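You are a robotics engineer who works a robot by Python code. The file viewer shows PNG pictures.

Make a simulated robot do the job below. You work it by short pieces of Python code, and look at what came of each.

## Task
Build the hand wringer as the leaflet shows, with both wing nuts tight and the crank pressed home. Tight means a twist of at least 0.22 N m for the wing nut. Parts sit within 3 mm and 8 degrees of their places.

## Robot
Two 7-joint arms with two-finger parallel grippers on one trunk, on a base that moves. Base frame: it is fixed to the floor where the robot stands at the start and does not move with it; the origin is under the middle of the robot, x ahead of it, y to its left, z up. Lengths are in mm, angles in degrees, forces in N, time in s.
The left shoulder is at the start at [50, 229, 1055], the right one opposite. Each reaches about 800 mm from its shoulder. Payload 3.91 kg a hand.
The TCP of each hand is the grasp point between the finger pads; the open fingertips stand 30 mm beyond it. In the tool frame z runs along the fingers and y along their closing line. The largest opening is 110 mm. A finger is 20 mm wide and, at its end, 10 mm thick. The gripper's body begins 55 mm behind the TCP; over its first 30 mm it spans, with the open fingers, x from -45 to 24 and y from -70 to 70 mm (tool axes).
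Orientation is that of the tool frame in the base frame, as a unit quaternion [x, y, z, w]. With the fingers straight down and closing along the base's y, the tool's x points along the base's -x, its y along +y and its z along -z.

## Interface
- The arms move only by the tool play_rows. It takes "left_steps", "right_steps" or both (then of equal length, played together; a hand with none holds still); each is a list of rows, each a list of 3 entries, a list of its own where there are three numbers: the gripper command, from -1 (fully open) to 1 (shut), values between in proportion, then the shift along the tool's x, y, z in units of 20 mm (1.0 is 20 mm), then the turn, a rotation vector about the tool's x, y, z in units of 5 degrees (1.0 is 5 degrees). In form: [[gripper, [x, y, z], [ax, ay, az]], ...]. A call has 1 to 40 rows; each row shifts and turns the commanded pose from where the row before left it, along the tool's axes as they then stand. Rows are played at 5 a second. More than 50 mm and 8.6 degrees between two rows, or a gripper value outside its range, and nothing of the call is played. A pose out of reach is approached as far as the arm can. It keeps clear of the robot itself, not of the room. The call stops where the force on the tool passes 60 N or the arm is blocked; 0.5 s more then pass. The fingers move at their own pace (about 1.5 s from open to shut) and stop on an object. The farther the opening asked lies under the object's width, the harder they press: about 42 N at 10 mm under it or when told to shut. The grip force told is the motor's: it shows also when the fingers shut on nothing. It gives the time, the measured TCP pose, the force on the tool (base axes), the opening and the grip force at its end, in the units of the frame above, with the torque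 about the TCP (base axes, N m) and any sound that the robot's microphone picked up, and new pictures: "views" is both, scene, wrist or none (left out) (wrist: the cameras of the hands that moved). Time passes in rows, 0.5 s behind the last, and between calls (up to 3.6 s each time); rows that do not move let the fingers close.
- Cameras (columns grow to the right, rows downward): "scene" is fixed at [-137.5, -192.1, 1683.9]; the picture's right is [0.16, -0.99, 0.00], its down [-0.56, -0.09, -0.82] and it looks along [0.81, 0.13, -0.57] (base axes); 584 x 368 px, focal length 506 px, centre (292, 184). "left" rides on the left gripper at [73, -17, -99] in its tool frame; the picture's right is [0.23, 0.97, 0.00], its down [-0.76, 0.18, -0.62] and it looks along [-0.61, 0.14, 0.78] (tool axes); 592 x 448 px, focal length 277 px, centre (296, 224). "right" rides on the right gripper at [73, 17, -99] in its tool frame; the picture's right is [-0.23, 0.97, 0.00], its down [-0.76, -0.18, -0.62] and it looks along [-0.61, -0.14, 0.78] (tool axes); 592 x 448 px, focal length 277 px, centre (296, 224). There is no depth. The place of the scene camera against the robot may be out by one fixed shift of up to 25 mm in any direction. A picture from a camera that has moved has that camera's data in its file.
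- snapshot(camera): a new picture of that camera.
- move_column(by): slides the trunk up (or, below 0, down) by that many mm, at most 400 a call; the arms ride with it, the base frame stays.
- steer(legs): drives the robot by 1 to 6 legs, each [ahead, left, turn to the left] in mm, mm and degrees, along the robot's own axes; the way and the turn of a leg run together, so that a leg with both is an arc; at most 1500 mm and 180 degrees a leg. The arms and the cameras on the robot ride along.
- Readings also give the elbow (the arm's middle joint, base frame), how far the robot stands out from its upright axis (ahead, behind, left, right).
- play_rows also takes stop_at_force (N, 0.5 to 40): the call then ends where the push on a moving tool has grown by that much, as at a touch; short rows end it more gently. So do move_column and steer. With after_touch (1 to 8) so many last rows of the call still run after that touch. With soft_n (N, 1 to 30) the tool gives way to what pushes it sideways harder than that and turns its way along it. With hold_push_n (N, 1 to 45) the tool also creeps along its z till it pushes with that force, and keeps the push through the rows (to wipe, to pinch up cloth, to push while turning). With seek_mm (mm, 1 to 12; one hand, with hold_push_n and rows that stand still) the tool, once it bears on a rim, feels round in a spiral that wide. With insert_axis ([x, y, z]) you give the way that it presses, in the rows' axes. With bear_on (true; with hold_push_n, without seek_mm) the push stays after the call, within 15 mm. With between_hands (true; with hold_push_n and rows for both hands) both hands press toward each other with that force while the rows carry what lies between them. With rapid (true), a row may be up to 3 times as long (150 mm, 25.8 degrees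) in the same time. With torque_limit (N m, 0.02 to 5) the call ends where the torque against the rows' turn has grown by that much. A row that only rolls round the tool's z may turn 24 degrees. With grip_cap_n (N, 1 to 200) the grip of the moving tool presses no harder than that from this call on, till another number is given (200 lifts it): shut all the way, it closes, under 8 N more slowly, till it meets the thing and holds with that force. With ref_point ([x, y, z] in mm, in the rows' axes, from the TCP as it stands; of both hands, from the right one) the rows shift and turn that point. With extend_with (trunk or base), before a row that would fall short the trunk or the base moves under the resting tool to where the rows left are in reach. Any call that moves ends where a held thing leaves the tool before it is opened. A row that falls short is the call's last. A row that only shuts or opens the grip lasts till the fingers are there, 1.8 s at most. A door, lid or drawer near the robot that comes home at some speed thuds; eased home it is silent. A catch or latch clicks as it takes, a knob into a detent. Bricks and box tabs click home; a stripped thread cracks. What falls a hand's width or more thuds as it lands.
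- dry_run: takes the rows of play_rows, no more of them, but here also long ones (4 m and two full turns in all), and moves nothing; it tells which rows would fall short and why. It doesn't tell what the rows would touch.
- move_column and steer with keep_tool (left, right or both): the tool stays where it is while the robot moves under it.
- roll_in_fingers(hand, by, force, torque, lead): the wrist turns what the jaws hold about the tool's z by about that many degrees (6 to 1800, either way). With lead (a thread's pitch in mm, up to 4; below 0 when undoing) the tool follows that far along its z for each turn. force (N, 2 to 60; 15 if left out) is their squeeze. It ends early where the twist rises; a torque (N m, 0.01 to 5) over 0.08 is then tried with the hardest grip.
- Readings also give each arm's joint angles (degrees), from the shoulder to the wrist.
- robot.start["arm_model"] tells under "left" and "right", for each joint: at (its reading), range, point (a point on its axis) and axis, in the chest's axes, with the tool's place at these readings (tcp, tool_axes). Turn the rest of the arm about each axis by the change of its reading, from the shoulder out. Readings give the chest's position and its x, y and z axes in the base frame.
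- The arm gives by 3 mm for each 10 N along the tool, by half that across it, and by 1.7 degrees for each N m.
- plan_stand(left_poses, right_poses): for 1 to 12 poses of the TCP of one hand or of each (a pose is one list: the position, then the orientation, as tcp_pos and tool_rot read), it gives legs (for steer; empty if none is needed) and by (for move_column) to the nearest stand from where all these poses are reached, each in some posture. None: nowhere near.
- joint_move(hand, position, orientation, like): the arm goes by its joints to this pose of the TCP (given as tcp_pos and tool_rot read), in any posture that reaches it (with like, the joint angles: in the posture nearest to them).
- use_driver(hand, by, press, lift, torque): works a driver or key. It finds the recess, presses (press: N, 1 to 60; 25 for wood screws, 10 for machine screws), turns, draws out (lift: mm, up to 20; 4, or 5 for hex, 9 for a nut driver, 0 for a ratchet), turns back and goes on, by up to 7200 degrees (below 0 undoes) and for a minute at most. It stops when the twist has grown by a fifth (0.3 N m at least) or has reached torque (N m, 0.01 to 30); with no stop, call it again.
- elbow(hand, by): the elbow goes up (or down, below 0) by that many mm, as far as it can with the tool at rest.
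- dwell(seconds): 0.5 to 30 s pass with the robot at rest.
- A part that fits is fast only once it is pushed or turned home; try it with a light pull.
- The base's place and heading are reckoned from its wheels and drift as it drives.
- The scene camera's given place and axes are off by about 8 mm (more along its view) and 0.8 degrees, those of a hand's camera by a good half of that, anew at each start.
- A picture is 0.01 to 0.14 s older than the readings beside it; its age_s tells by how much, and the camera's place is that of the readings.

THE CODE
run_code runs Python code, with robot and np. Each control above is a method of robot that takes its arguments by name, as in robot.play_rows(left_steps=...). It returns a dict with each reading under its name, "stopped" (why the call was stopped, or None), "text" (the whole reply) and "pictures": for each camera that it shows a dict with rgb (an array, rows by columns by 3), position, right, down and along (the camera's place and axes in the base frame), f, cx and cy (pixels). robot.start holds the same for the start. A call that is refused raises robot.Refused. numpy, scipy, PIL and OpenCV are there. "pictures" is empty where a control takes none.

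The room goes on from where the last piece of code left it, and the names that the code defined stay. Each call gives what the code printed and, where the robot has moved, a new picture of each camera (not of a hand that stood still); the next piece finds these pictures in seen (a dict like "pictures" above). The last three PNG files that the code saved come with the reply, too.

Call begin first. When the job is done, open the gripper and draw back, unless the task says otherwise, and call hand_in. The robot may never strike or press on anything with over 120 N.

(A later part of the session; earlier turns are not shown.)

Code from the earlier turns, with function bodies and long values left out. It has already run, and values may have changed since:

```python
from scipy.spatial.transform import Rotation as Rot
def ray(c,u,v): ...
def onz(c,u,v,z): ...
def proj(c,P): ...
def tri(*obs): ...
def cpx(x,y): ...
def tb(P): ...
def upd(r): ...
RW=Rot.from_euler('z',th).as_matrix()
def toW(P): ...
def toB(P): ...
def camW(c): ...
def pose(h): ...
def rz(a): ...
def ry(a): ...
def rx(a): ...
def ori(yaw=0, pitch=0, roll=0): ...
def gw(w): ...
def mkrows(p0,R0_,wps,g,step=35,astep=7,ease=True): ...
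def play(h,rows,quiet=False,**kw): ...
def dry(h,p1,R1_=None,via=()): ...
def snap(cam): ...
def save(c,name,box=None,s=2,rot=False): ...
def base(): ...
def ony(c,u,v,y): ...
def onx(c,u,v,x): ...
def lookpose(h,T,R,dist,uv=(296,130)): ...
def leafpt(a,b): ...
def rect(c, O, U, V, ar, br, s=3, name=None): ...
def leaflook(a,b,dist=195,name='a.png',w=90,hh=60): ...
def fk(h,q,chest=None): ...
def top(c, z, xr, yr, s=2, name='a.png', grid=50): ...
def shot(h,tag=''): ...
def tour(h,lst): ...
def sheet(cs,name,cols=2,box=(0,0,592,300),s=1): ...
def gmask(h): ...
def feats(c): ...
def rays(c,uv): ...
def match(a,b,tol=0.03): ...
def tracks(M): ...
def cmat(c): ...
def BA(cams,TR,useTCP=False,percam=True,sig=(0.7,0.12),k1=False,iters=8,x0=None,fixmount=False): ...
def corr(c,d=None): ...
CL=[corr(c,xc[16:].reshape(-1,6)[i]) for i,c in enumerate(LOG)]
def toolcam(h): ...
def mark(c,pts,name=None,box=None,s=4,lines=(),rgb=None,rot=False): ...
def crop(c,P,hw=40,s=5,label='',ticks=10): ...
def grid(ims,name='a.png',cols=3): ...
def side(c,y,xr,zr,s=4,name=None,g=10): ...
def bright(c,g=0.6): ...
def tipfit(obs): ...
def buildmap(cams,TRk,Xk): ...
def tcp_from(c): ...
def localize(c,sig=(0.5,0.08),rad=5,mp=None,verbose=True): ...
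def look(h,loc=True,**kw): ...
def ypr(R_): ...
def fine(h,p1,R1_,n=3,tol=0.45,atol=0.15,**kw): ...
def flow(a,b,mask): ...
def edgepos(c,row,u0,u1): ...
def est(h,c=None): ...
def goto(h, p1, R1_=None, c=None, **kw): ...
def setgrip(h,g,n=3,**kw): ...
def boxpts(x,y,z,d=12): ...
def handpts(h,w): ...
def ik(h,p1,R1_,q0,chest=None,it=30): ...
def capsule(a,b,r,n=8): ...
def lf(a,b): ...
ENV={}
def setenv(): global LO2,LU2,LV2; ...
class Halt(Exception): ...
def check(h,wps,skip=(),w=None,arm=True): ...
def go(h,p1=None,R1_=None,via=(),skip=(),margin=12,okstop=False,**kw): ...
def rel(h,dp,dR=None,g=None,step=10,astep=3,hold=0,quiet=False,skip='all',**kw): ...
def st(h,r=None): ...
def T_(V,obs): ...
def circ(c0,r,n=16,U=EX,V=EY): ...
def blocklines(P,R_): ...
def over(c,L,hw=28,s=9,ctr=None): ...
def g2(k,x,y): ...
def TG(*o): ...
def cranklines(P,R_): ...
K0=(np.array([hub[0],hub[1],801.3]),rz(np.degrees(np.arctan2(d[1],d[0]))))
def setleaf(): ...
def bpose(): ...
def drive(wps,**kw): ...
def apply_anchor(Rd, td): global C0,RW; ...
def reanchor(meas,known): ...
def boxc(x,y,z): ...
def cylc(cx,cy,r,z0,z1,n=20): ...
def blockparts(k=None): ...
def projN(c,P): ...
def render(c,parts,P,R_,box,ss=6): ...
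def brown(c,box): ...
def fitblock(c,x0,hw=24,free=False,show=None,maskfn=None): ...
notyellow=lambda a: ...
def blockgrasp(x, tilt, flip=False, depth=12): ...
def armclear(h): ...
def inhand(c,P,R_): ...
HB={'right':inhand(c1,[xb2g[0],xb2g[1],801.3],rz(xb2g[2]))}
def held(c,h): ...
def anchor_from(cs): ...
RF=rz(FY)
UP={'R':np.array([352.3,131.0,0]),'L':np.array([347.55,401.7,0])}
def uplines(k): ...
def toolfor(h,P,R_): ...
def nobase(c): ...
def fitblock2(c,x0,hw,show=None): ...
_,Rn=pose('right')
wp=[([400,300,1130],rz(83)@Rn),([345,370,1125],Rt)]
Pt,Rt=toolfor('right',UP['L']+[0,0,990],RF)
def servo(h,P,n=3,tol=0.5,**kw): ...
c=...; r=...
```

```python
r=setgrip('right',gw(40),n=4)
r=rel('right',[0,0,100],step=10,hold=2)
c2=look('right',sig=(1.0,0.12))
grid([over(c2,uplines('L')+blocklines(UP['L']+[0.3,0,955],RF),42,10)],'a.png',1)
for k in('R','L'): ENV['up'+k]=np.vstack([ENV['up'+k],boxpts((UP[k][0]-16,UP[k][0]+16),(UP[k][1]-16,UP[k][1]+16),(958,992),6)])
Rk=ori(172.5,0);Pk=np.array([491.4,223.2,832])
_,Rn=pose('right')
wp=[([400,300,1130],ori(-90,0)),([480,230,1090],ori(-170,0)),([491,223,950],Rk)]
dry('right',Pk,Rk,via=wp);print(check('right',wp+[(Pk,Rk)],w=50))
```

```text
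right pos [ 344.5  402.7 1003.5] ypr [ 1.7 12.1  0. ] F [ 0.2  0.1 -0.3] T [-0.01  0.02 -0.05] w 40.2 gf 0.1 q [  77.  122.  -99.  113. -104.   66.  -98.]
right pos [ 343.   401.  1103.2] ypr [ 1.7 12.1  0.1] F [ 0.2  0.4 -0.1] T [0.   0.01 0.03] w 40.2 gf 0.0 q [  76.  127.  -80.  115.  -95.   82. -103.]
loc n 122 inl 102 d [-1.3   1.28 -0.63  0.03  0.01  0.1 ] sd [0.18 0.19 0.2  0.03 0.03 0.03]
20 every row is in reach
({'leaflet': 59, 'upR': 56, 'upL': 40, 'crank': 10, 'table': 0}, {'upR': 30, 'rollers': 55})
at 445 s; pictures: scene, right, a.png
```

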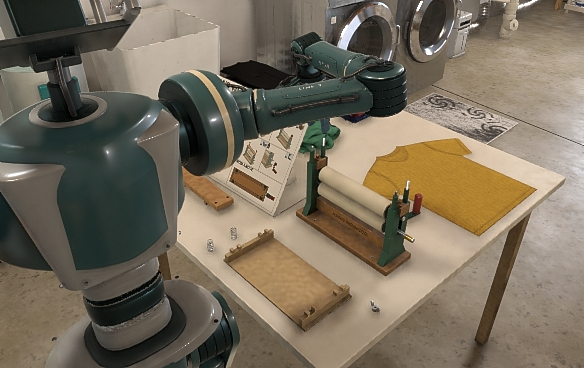

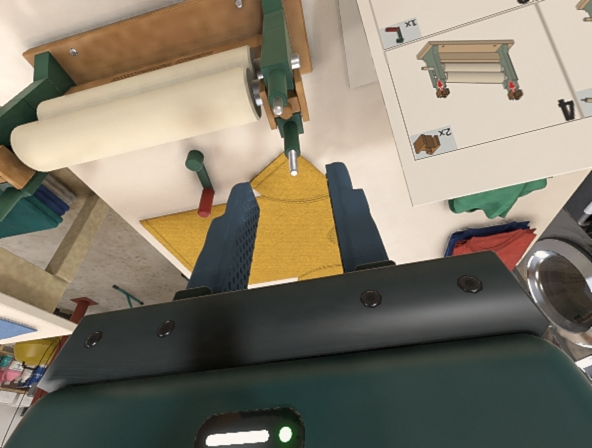

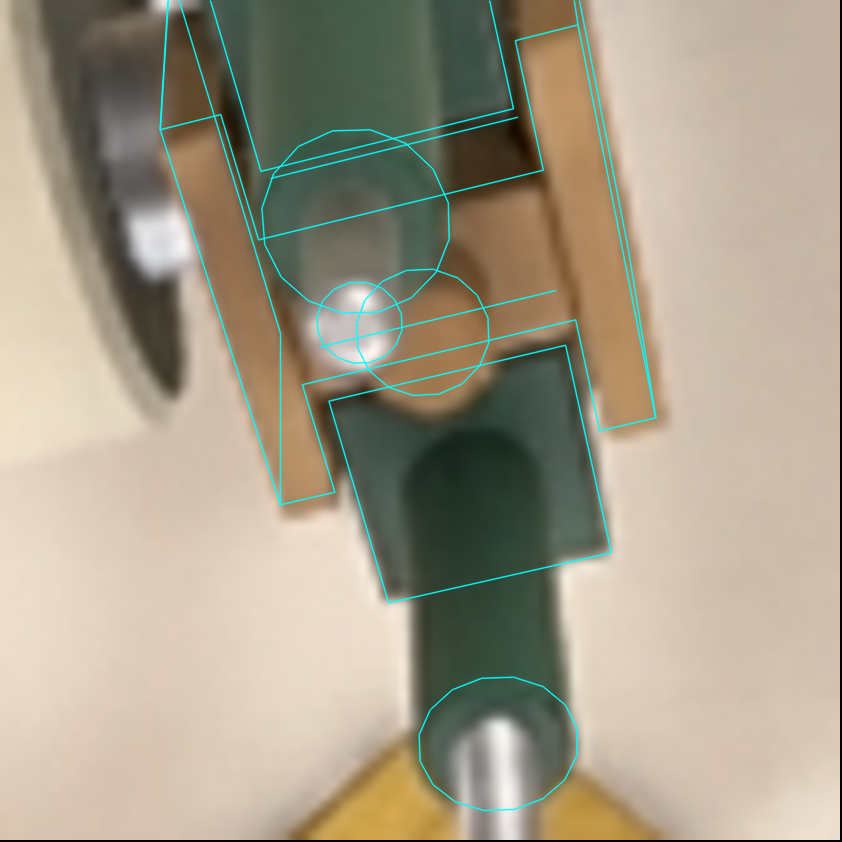

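```python
r=go('right',[491,223,960],Rk,via=wp[:2],step=25,hold=2,g=gw(50));armclear('right')
c=look('right',sig=(1.5,0.15));print(c['tcpv'])
grid([over(c,cranklines(*K0),110,4)],'a.png',1)
```

```text
clearance {'leaflet': 59, 'upL': 40} arm {}
right pos [490.7 222.5 962.8] ypr [172.2  -0.    0. ] F [-0.2  0.4 -0.4] T [ 0.    0.   -0.02] w 50.2 gf 0.1 q [  89.  123. -114.   62.  -77.   68.   32.]
 elbow [ 227.  126. 1258.] wrist [ 491.  224. 1151.] axis distances {'upR-fore': 160}
loc n 83 inl 66 d [-1.29  0.17 -0.09 -0.02  0.02  0.09] sd [0.37 0.51 0.52 0.05 0.05 0.04]
[490.45 224.02 960.55]
at 452 s; pictures: scene, right, a.png
```

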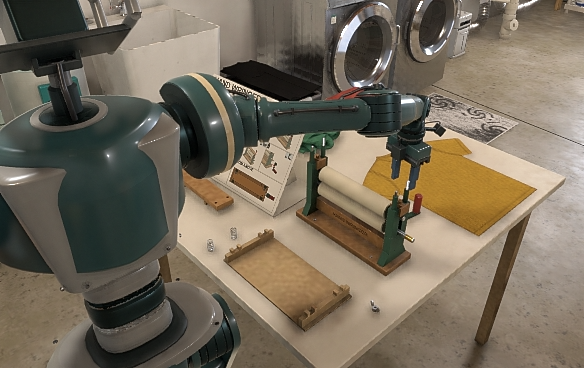

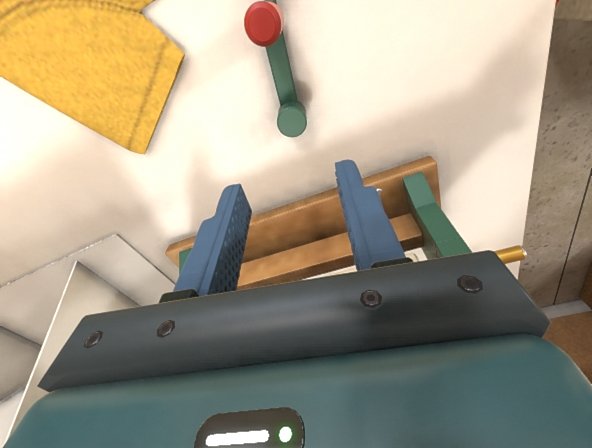

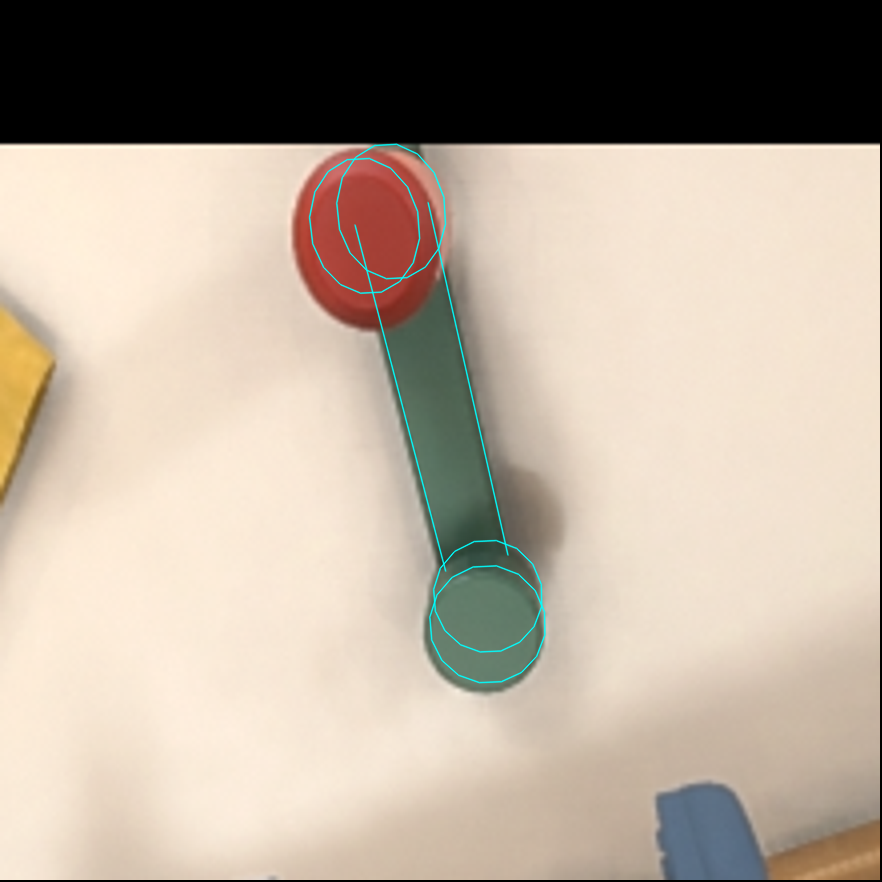

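```python
r=goto('right',[490.5,223.6,880],Rk,c=c,step=12,hold=2,stop_at_force=6,skip=('crank',));armclear('right')
```

```text
clearance {'upR': 56, 'table': 50} arm {}
right pos [489.4 224.7 877.9] ypr [172.2  -0.1  -0.2] F [ 0.4 -0.3  0. ] T [-0.02 -0.02  0.  ] w 50.2 gf 0.1 q [ 104.  118. -137.   52.  -73.   59.   28.]
 elbow [ 238.  154. 1215.] wrist [ 490.  226. 1068.] axis distances {'upR-fore': 106, 'rollers-fore': 142}
at 456 s; pictures: scene, right
```

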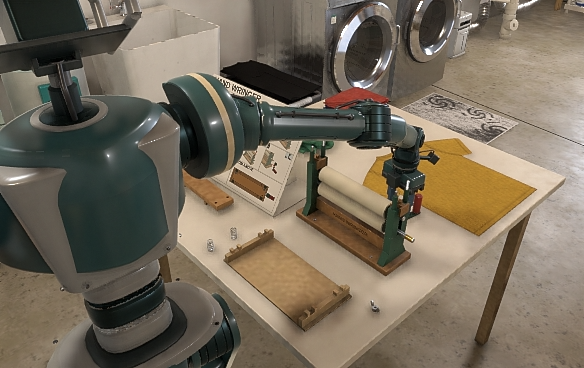

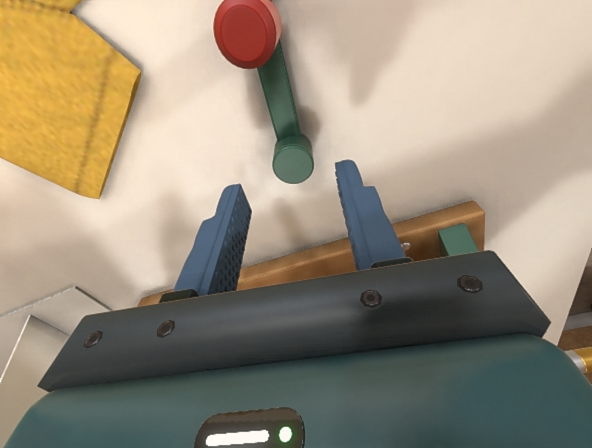

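```python
c=look('right',loc=False);hb=onz(c,292.5,165,822);print(hb,c['tcpv'])
r=rel('right',np.array([hb[0],hb[1],834.5])-c['tcpv'],step=6,hold=2,stop_at_force=5);armclear('right')
r=setgrip('right',1,grip_cap_n=200)
cK=look('right',loc=False);print(cK['tcpv'],est('right',cK)[0])
r=rel('right',[0,0,50],step=8,hold=3)
c2=look('right',loc=False);sheet([cK,c2],'a.png',2,box=(150,0,450,300),s=2.5)
```

```text
[489.94 223.55 822.  ] [489.48 224.24 878.6 ]
right pos [490.5 222.  836. ] ypr [172.8  -0.    0. ] F [ 0.5 -0.2 -0.2] T [0.04 0.02 0.02] w 50.2 gf 0.0 q [ 126.  121. -143.   42.  -87.   63.   24.]
 elbow [ 229.  165. 1161.] wrist [ 492.  222. 1026.] axis distances {'upR-fore': 76, 'rollers-fore': 103}
right pos [490.5 222.  836. ] ypr [172.8  -0.    0. ] F [ 0.3  1.4 -0.1] T [ 0.03 -0.01 -0.04] w 24.9 gf 41.7 q [ 126.  121. -143.   42.  -87.   63.   24.]
[491.72 221.97 835.51] [491.48 222.16 835.73]
right pos [490.5 222.4 886.7] ypr [172.8   0.1   0. ] F [ 0.5 -0.4 -0.8] T [0.02 0.07 0.02] w 24.9 gf 41.8 q [ 115.  124. -128.   52.  -90.   68.   29.]
at 462 s; pictures: scene, right, a.png
```

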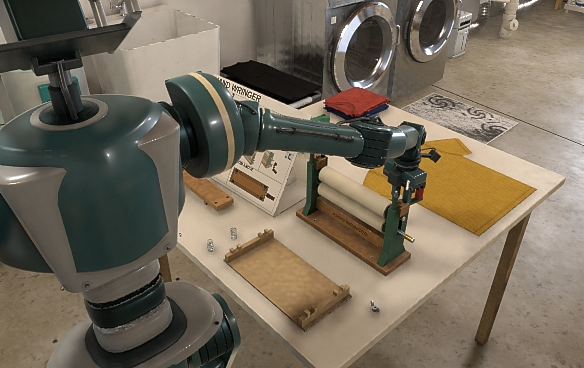

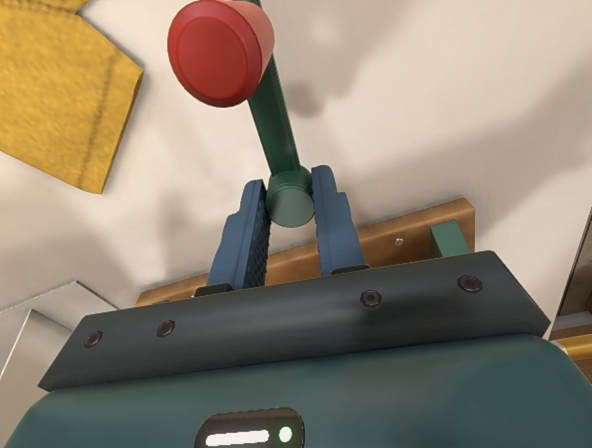

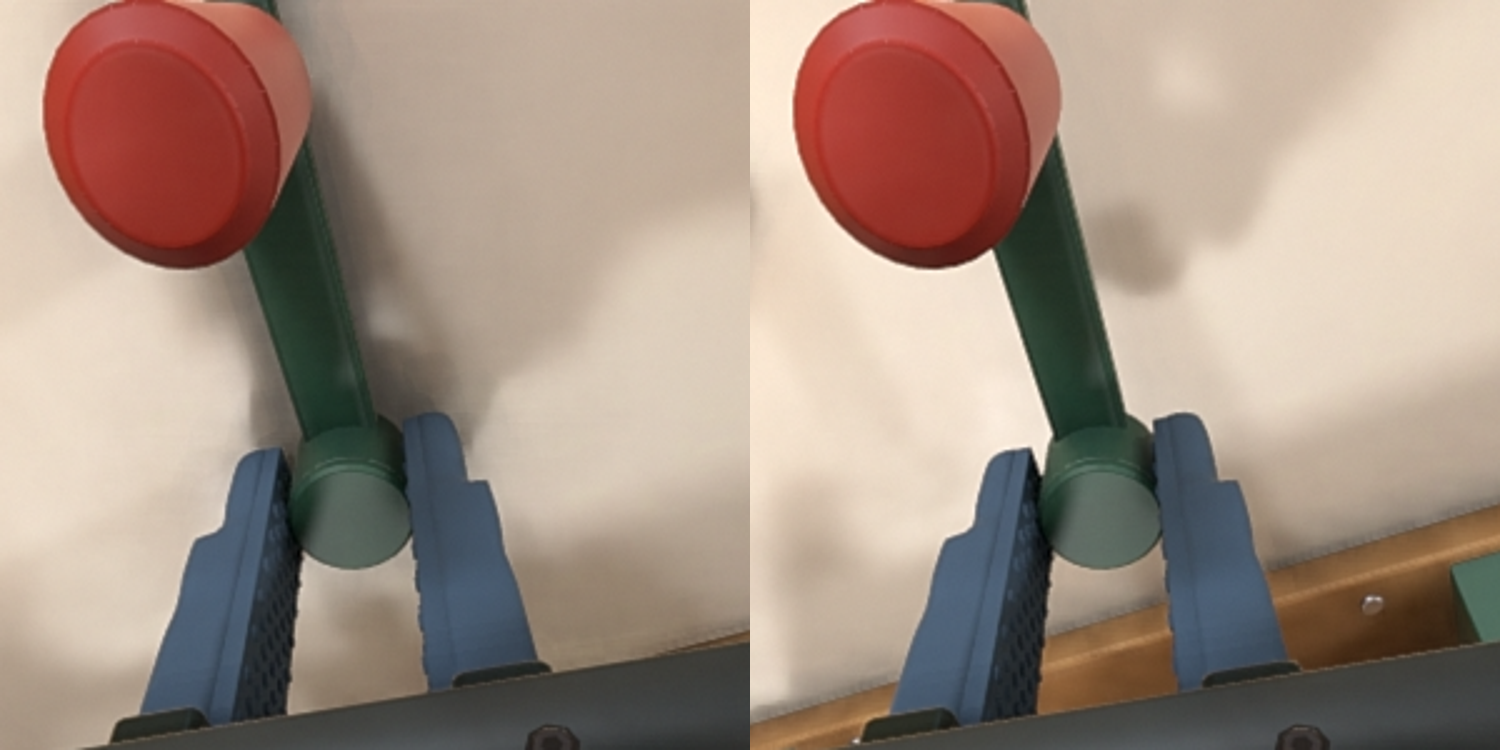

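```python
ENV.pop('crank',None)
r=go('right',[485,225,1130],None,step=20)
r=go('right',[-20,570,1215],ori(-45,0),via=[([250,430,1200],ori(-120,0))],step=25,astep=6);armclear('right')
r=drive([(-335,400,0.5),(-183,400,None)])
cs=[look('right',sig=(8,0.8),rad=14),look('left',sig=(8,0.8),rad=14)]
```

```text
clearance {'upR': 56} arm {}
right pos [ 486.6  224.8 1127.2] ypr [172.8   0.1   0. ] F [ 0.1  0.6 -1.5] T [0.03 0.06 0.  ] w 24.9 gf 42.0 q [ 84. 128. -80.  67. -88.  96.  35.]
right pos [ -21.4  570.3 1215.8] ypr [-45.1   0.2   0.2] F [-0.1 -0.2 -1.4] T [-0.04 -0.02 -0.01] w 24.9 gf 41.7 q [-18. 132.  36. 124. -51.  78.   3.]
 elbow [ 189.  362. 1459.] wrist [ -21.  570. 1406.] axis distances {}
drive [-189.9  403.9    1.6] None [423.0, 295.0, 542.0, 526.0] 478.2
loc n 220 inl 180 d [-4.14 -4.33  1.25 -0.05 -0.06 -0.39] sd [0.61 0.55 0.46 0.02 0.02 0.02]
loc n 45 inl 33 d [ 0.89 -1.79 -1.65 -0.21  0.02 -0.5 ] sd [0.99 0.64 0.56 0.09 0.1  0.03]
at 478 s; pictures: scene, right, left
```

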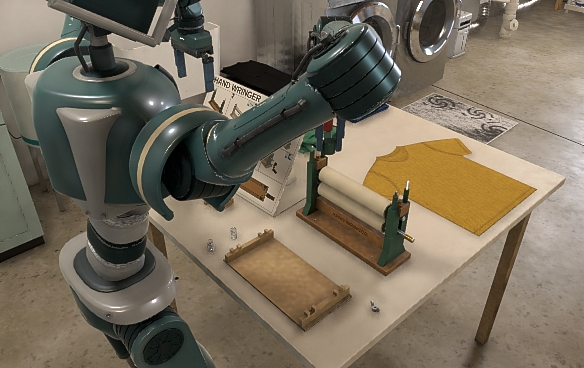

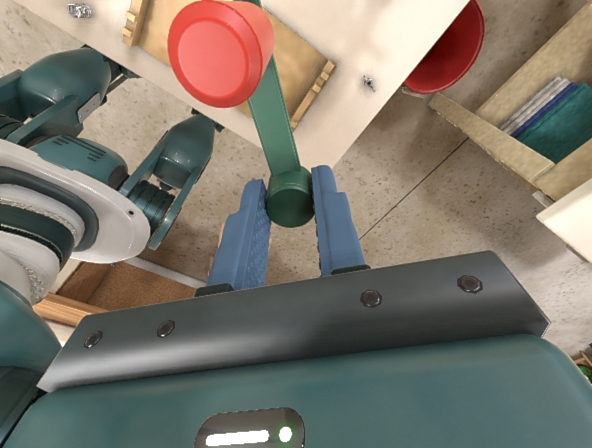

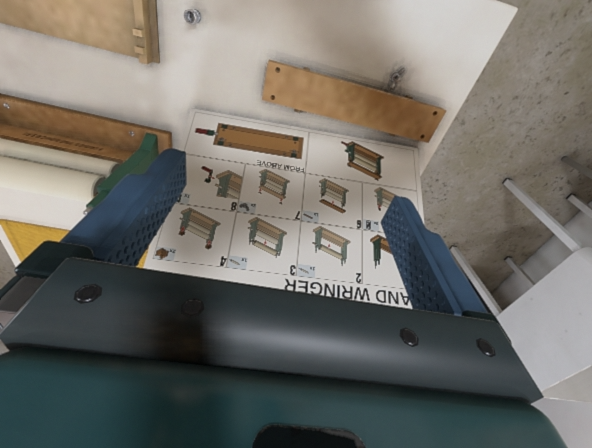

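```python
anchor_from(cs)
def jmove(h,P,R_,like=None):
    kw={'like':[float(v) for v in like]} if like is not None else {}
    r=upd(robot.joint_move(hand=h,position=[float(v) for v in toB(P)],orientation=[float(v) for v in Rot.from_matrix(RW@R_).as_quat()],**kw));st(h,r);armclear(h)
    if r['stopped']: raise Halt(r['stopped'])
    return r
st('right');st('left')
r=jmove('right',[150,170,1230],ori(-120,0),like=[124,69,-98,125,-66,102,-2])
```

```text
anchor turn -0.44 t [-5.16 -2.01 -0.05] spread [[-0.7, -0.6, 1.3], [1.3, 0.7, -1.6]]
right pos [ 152.6  174.4 1217.3] ypr [-132.    -0.1    0.1] F [ 0.9  0.8 -1.3] T [-0.    0.05  0.03] w 24.9 gf 42.3 q [-18. 131.  36. 124. -51.  78.   3.]
left pos [ 138.1  626.1 1208.6] ypr [ 1.4 -0.   0.1] F [0.4 0.3 0.7] T [ 0.01  0.03 -0.01] w 109.8 gf 0.1 q [ 120.   58.  -94.  126.  -65.   98. -111.]
Traceback (most recent call last):
  File "code105", line 9, in <module>
    r=jmove('right',[150,170,1230],ori(-120,0),like=[124,69,-98,125,-66,102,-2])
  File "code105", line 5, in jmove
    r=upd(robot.joint_move(hand=h,position=[float(v) for v in toB(P)],orientation=[float(v) for v in Rot.from_matrix(RW@R_).as_quat()],**kw));st(h,r);armclear(h)
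          ~~~~~~~~~~~~~~~~^^^^^^^^^^^^^^^^^^^^^^^^^^^^^^^^^^^^^^^^^^^^^^^^^^^^^^^^^^^^^^^^^^^^^^^^^^^^^^^^^^^^^^^^^^^^^^^^^^^^^^^^^^^^^^^^^^
Refused: it found no way there; nothing moved
at 478 s; pictures: scene
```

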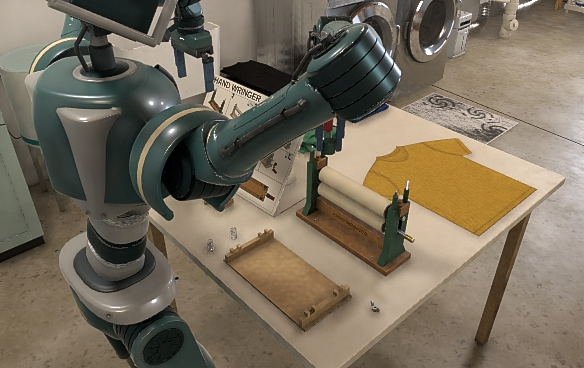

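```python
r=go('right',[130,-90,1200],ori(-120,0),step=25);armclear('right')
q,e,pts=ik('right',np.array([150,-40,1200.]),ori(-120,0),[100,85,-70,110,-80,105,0]);print(q,e,pts[3])
try:
    r=jmove('right',[150,-40,1200],ori(-120,0),like=q)
except robot.Refused as ex: print('refused',ex)
```

```text
right pos [ 130.6  -90.7 1200.7] ypr [-120.1    0.1   -0. ] F [-0.4  0.4 -2.2] T [-0.03  0.03  0.01] w 24.9 gf 42.0 q [ 29. 116. -24. 107. -67.  90. -53.]
 elbow [-170. -107. 1379.] wrist [ 130.  -89. 1389.] axis distances {}
[ 97.48  90.28 -72.35 110.87 -80.57 113.38 -36.17] 0.004291152134612123 [-108.76 -132.73 1267.88]
right pos [ 150.2  -39.5 1199.6] ypr [-120.2   -0.1    0. ] F [ 0.1  0.2 -1.5] T [-0.03  0.01  0.02] w 24.9 gf 42.2 q [ 71.  90. -46. 111. -80. 114. -36.]
 elbow [-108. -134. 1265.] wrist [ 150.  -41. 1389.] axis distances {}
at 484 s; pictures: scene, right
```

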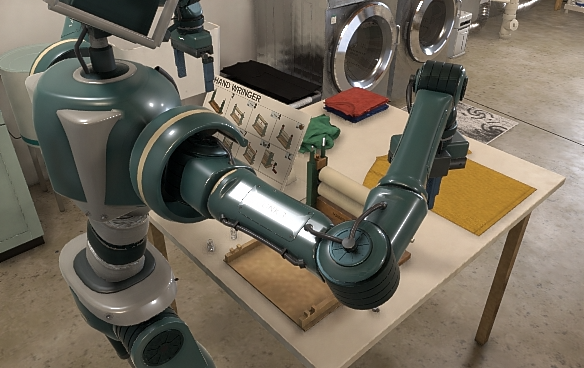

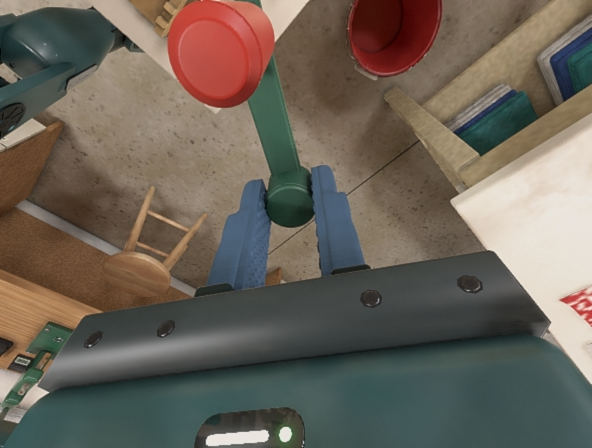

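```python
r=go('right',[200,120,1130],ori(-150,0),step=25);armclear('right')
r=go('right',[95,260,900],ori(-179,0),via=[([150,220,980],ori(-179,0))],step=20,hold=2);armclear('right')
c=look('right',sig=(1.5,0.2))
r=goto('right',[90,260,850],ori(-179,0),c=c,step=8,hold=2,stop_at_force=4,skip=('cradle',))
r=rel('right',[0,0,-18],step=1.2,hold=2,stop_at_force=3,okstop=True)
c=look('right');print(est('right',c)[0],ypr(c['Rv']))
```

```text
right pos [ 201.   119.3 1131.2] ypr [-149.7    0.1    0.1] F [-1.1 -0.2 -1.8] T [-0.03  0.03  0.01] w 24.9 gf 41.2 q [ 72.  66. -58. 119. -88. 108.  23.]
 elbow [  13.  -96. 1231.] wrist [ 201.  120. 1321.] axis distances {}
 clearance {'cradle': 28} arm {}
right pos [ 94.9 261.2 899.9] ypr [-179.     0.1   -0.2] F [-0.8  0.2 -1.4] T [-0.02  0.09 -0.04] w 24.9 gf 42.3 q [  44.   47.  -81.  129. -130.   89.   80.]
 elbow [  32.  -33. 1104.] wrist [  94.  260. 1090.] axis distances {}
loc n 24 inl 21 d [-1.84  0.56 -0.39 -0.06  0.07  0.09] sd [0.67 0.63 1.04 0.05 0.03 0.05]
 clearance {'table': 19} arm {}
right pos [ 91.  259.7 849.7] ypr [-179.3    0.1    0.1] F [-1.   0.6 -0.9] T [ 0.03  0.04 -0.01] w 24.9 gf 42.1 q [  39.   46.  -84.  123. -136.   84.   78.]
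right pos [ 91.1 257.5 841.7] ypr [-179.3   -0.     0.1] F [-0.2 -0.2  0.3] T [-0.01  0.01  0.01] w 24.9 gf 42.1 q [  39.   46.  -84.  122. -137.   82.   78.]
    stopped in row 10 (right hand): the force on the tool changed by as much as was asked; the commanded pose now lies on the row's line, as far along as the tool got
loc n 2 inl 1 d [-0.05  0.02  0.05 -0.02  0.05 -0.03] sd [0.5  0.5  0.5  0.07 0.06 0.07]
[ 90.98 258.47 841.69] [-179.36   -0.14    0.1 ]
at 496 s; pictures: scene, right
```

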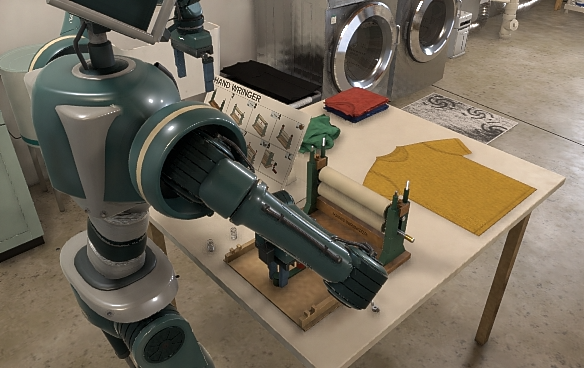

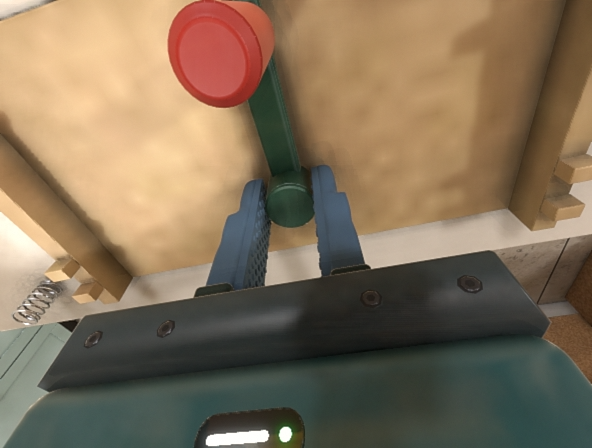

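```python
r=setgrip('right',gw(44),n=4)
r=rel('right',[0,0,75],step=10,hold=1)
ENV['crank']=np.vstack([boxpts((78,104),(245,272),(806,830),6),boxpts((152,176),(247,272),(806,870),6)])
r=go('right',[150,120,1050],ori(-120,0),step=20,via=[([130,200,990],ori(-160,0))],margin=8)
V4=[CL[21],CL[22],CL[23],CL[11]]
grid([crop(k,P_,24,9,str(i),5) for P_ in([45,465,815],[118,465,815]) for i,k in enumerate(V4)],'a.png',4)
```

```text
right pos [ 90.3 259.2 841.5] ypr [-179.3   -0.     0.1] F [-0.3  0.2 -0.3] T [-0.04  0.02 -0.01] w 43.9 gf 0.0 q [  38.   46.  -84.  122. -137.   82.   78.]
right pos [ 90.3 259.  916.3] ypr [-179.3   -0.     0.1] F [-0.4 -0.3  0.3] T [ 0.01 -0.03  0.02] w 43.9 gf 0.0 q [  44.   48.  -78.  132. -128.   92.   81.]
 clearance {'cradle': 57, 'crank': 55} arm {}
right pos [ 147.1  120.5 1050.4] ypr [-119.9   -0.4   -0. ] F [0.1 0.2 0. ] T [ 0.03 -0.04 -0.01] w 43.9 gf 0.2 q [ 61.  76. -64. 132. -96.  93.  -4.]
at 503 s; pictures: scene, right, a.png
```

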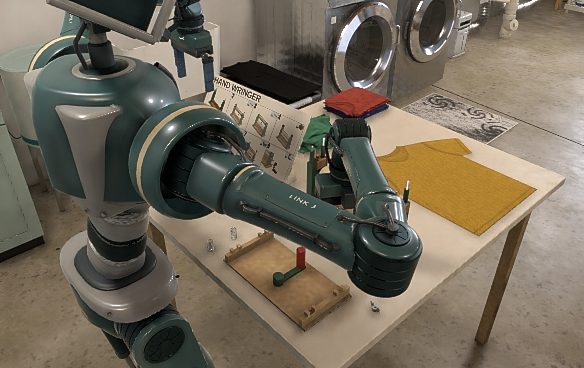

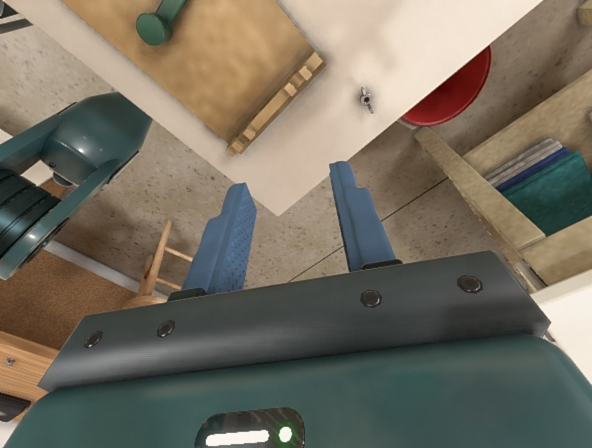

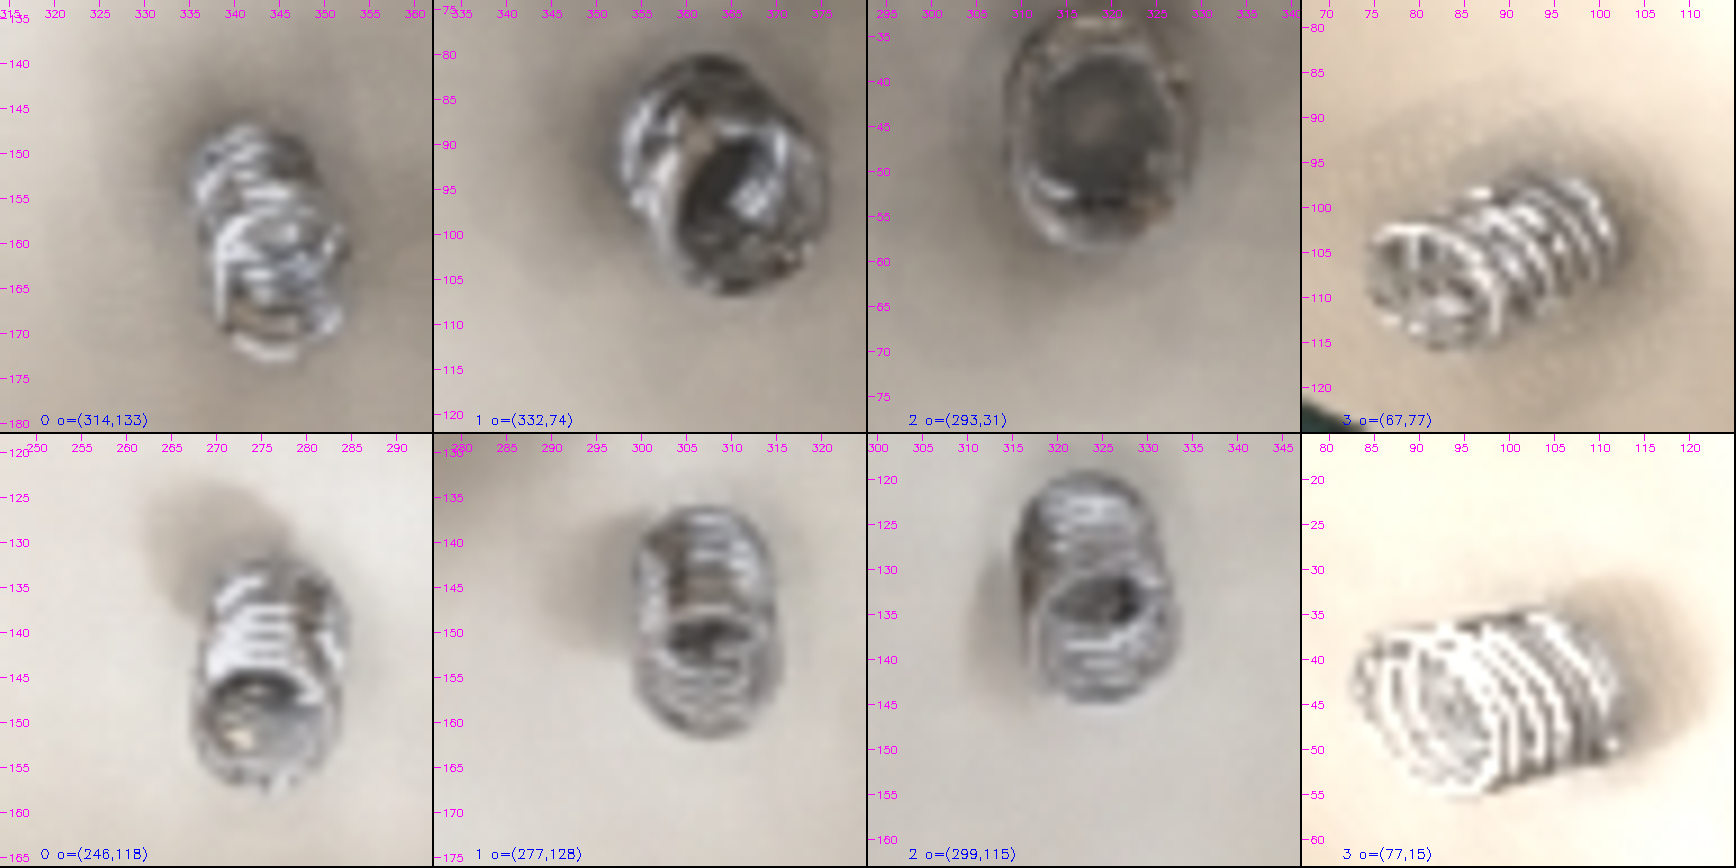

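```python
s1=T_(V4,[(0,345.2,164.8),(1,365.7,96.8),(2,319,46.5),(3,81.5,108.8)])
s2=T_(V4,[(0,275.8,150.3),(1,307.5,154.3),(2,325.6,137.2),(3,91.3,45.7)])
SP=dict(r=8,h=32)
def springlines(P,R_=np.eye(3)):
    return [[np.array(P)+R_@p_ for p_ in circ([0,0,z],SP['r'])] for z in(0,SP['h'])]
SP['h']=(s1[2]+s2[2])/2-801.3;print(SP)
grid([over(k,springlines([s[0],s[1],801.3]),24,9) for s in(s1,s2) for k in V4],'a.png',4)
```

```text
[ 37.89 466.24 828.21] 0.78
[111.14 466.91 827.61] 0.43
{'r': 8, 'h': np.float64(26.60764500685127)}
at 503 s; pictures: a.png
```

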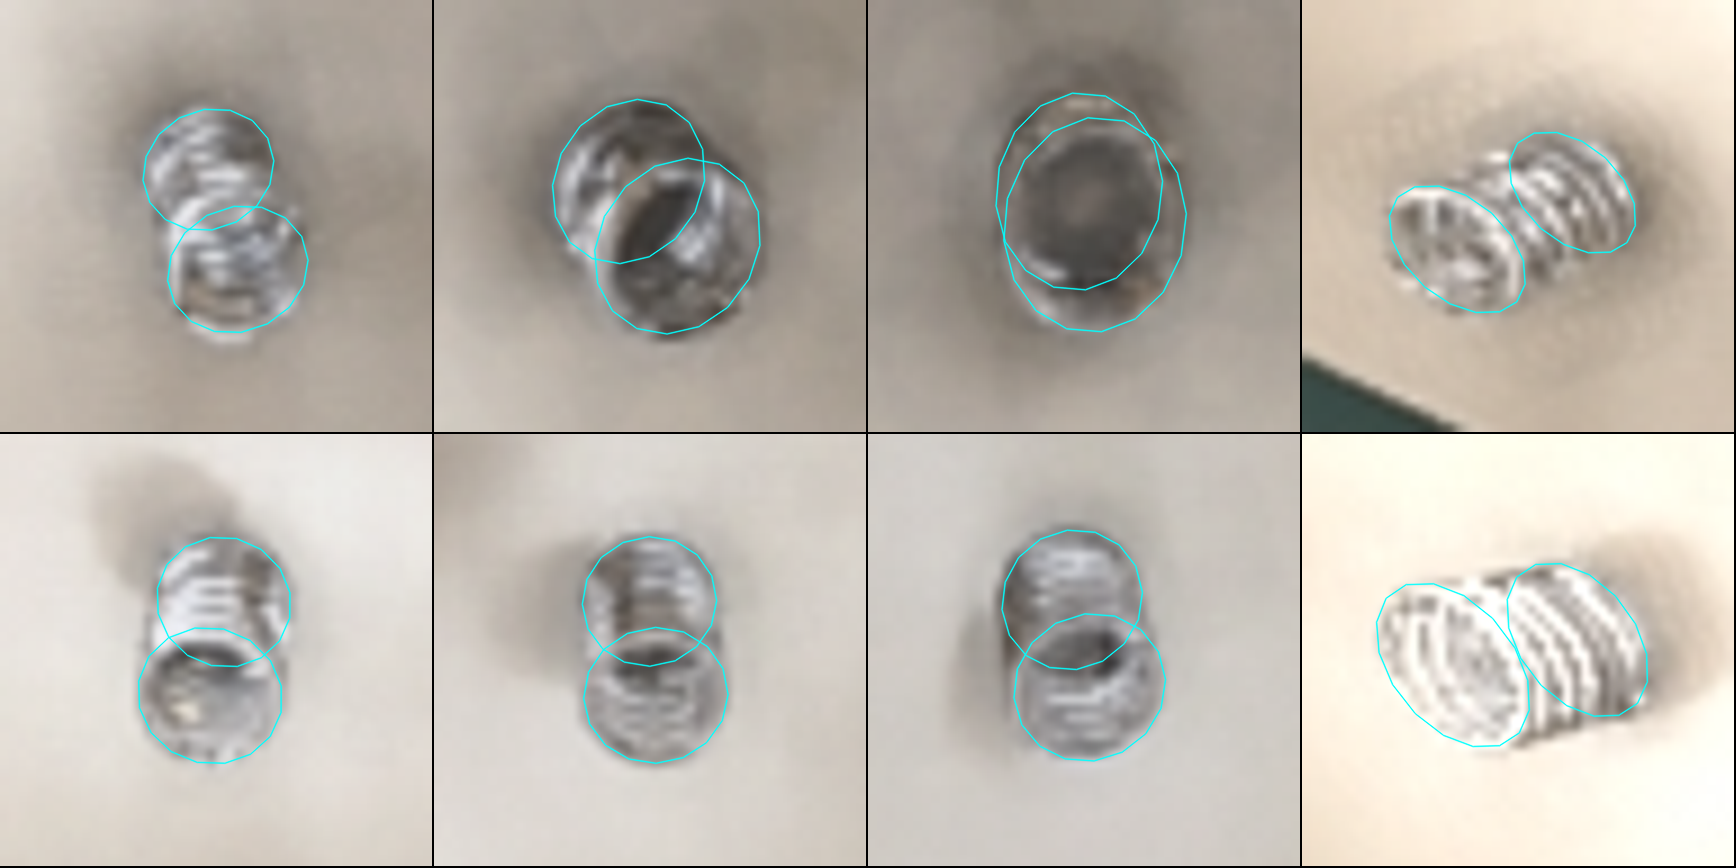

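```python
SP=dict(r=8,h=28)
ENV['spr1']=boxpts((30,46),(458,474),(801,830),6)
def springgrasp(xy,az,tilt=20,depth=15):
    R_=ori(az,tilt)@rz(180);tip=np.array([xy[0],xy[1],801.3+SP['h']-depth]);return tip-R_[:,2]*28,R_
Pg,Rg=springgrasp(s2,90);print(Pg,ypr(Rg))
wp=[([150,330,1000],Rg),(Pg+[0,0,50],Rg)]
dry('right',Pg,Rg,via=wp)
r=go('right',*wp[1],via=wp[:1],step=20,hold=2,g=gw(36));armclear('right')
c=look('right',sig=(1.0,0.12))
grid([over(c,springlines([s2[0],s2[1],801.3]),30,10)],'a.png',1)
```

```text
[111.14 457.33 840.61] [-90. -20.   0.]
8 every row is in reach
 clearance {'cradle': 42, 'spr1': 44, 'table': 58} arm {}
right pos [114.3 455.4 890.9] ypr [-90.  -19.5   0.2] F [-0.1  0.2  0.9] T [ 0.02 -0.02  0.  ] w 36.0 gf 0.0 q [  48.   20.  -85.  110. -130.   74.   -2.]
 elbow [  91.   92. 1065.] wrist [ 115.  392. 1069.] axis distances {}
loc n 7 inl 6 d [-0.22 -0.41  0.36 -0.12  0.16  0.1 ] sd [0.97 0.96 0.98 0.09 0.05 0.09]
at 508 s; pictures: scene, right, a.png
```

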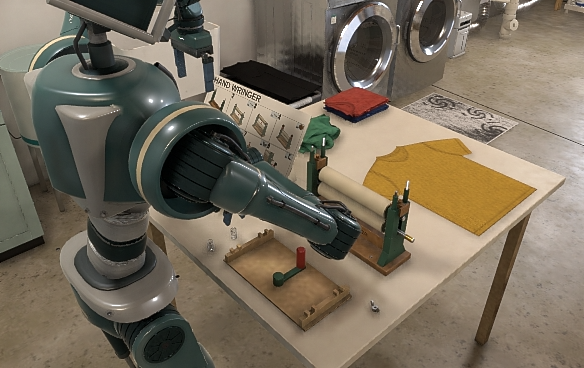

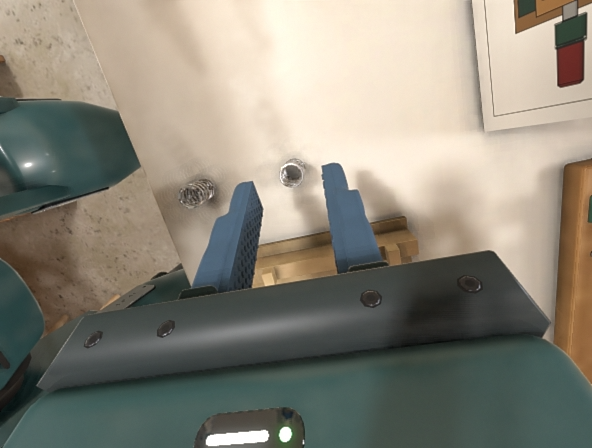

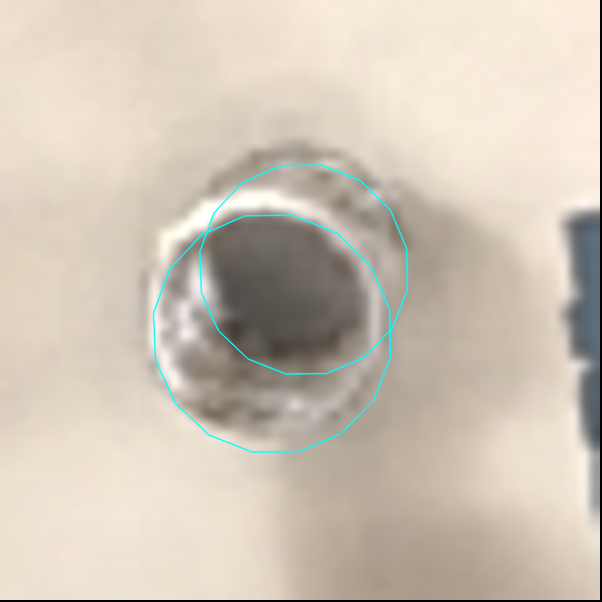

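```python
u,v=proj(c,[s2[0],s2[1],801.3+28])+[-0.4,-1.8];s2=onz(c,u,v,829.3);print(s2)
Pg,Rg=springgrasp(s2,90)
p0,R0_=pose('right')
r=go('right',p0+Pg+[0,0,22]-c['tcpv'],Rg@c['Rv'].T@R0_,step=6,hold=2,skip=('table',),stop_at_force=4)
c=look('right',loc=False);print(Pg-c['tcpv'])
grid([over(c,springlines([s2[0],s2[1],801.3]),30,10)],'a.png',1)
```

```text
[111.15 468.13 829.3 ]
 clearance {'cradle': 38, 'spr1': 38} arm {}
right pos [112.1 459.5 862.5] ypr [-90.  -20.   -0.4] F [-0.1  0.3  0.3] T [-0.03  0.    0.  ] w 36.0 gf 0.0 q [  45.   20.  -87.  106. -132.   70.   -3.]
[ -0.05  -0.57 -22.18]
at 509 s; pictures: scene, right, a.png
```

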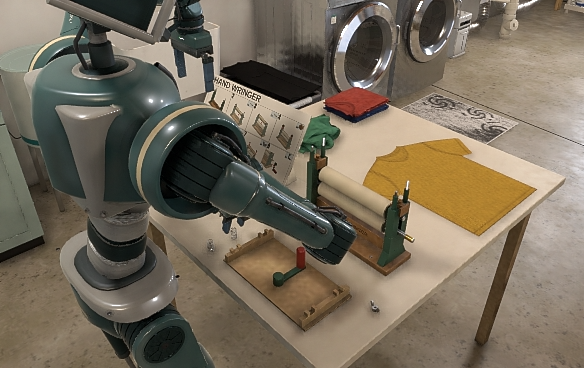

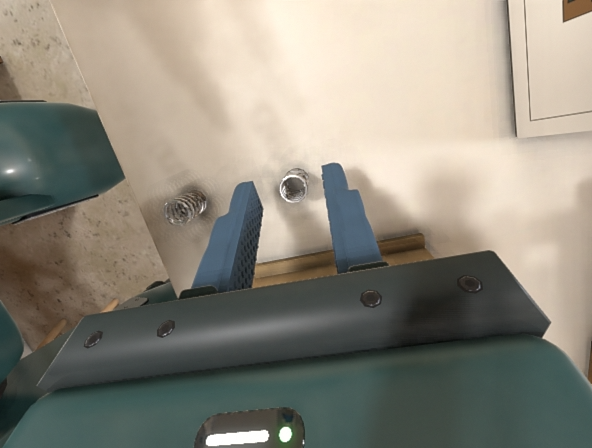

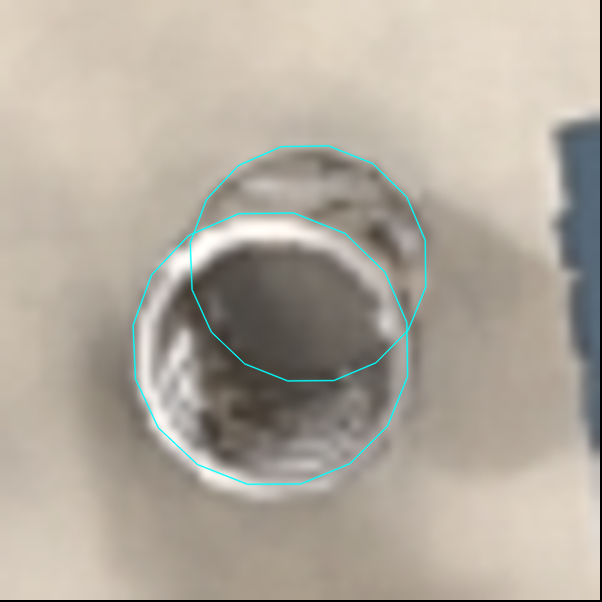

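```python
r=rel('right',Pg-c['tcpv']+[0,-0.3,0],step=5,hold=2,stop_at_force=4)
r=setgrip('right',gw(24),n=3)
c0=look('right',loc=False)
r=setgrip('right',1,grip_cap_n=12)
c1=look('right',loc=False)
r=rel('right',[0,0,50],step=8,hold=2)
c2=look('right',loc=False)
t=c1['Rv'].T@(np.array([s2[0],s2[1]-0.3,801.3])-c1['tcpv']);print(t);t[1]=0
HB['right']=(t,c1['Rv'].T@rz(90))
grid([over(c0,springlines([s2[0],s2[1],801.3]),34,8)]+[over(k,springlines(*held(k,'right')),34,8) for k in(c1,c2)],'a.png',3)
```

```text
right pos [111.2 459.1 840. ] ypr [-90.2 -19.9  -0.4] F [ 0.3 -0.4  0.9] T [-0.01 -0.01 -0.01] w 36.0 gf 0.1 q [  44.   20.  -88.  104. -134.   67.   -5.]
right pos [111.1 458.9 839.9] ypr [-90.  -20.3   0. ] F [ 0.6 -0.  -0.8] T [ 0.02 -0.03 -0.04] w 24.0 gf 0.1 q [  43.   20.  -88.  104. -134.   67.   -5.]
right pos [111.1 458.9 840. ] ypr [-90.  -20.3   0. ] F [ 0.9 -0.3 -0.2] T [-0.01  0.01 -0.01] w 17.4 gf 10.2 q [  43.   20.  -88.  104. -134.   67.   -5.]
right pos [110.8 457.6 890.3] ypr [-90.  -20.3   0. ] F [-0.  -0.3  0. ] T [-0.02 -0.01  0.  ] w 17.4 gf 10.7 q [  47.   20.  -85.  110. -131.   73.   -2.]
[-4.57 -0.46 40.77]
at 516 s; pictures: scene, right, a.png
```

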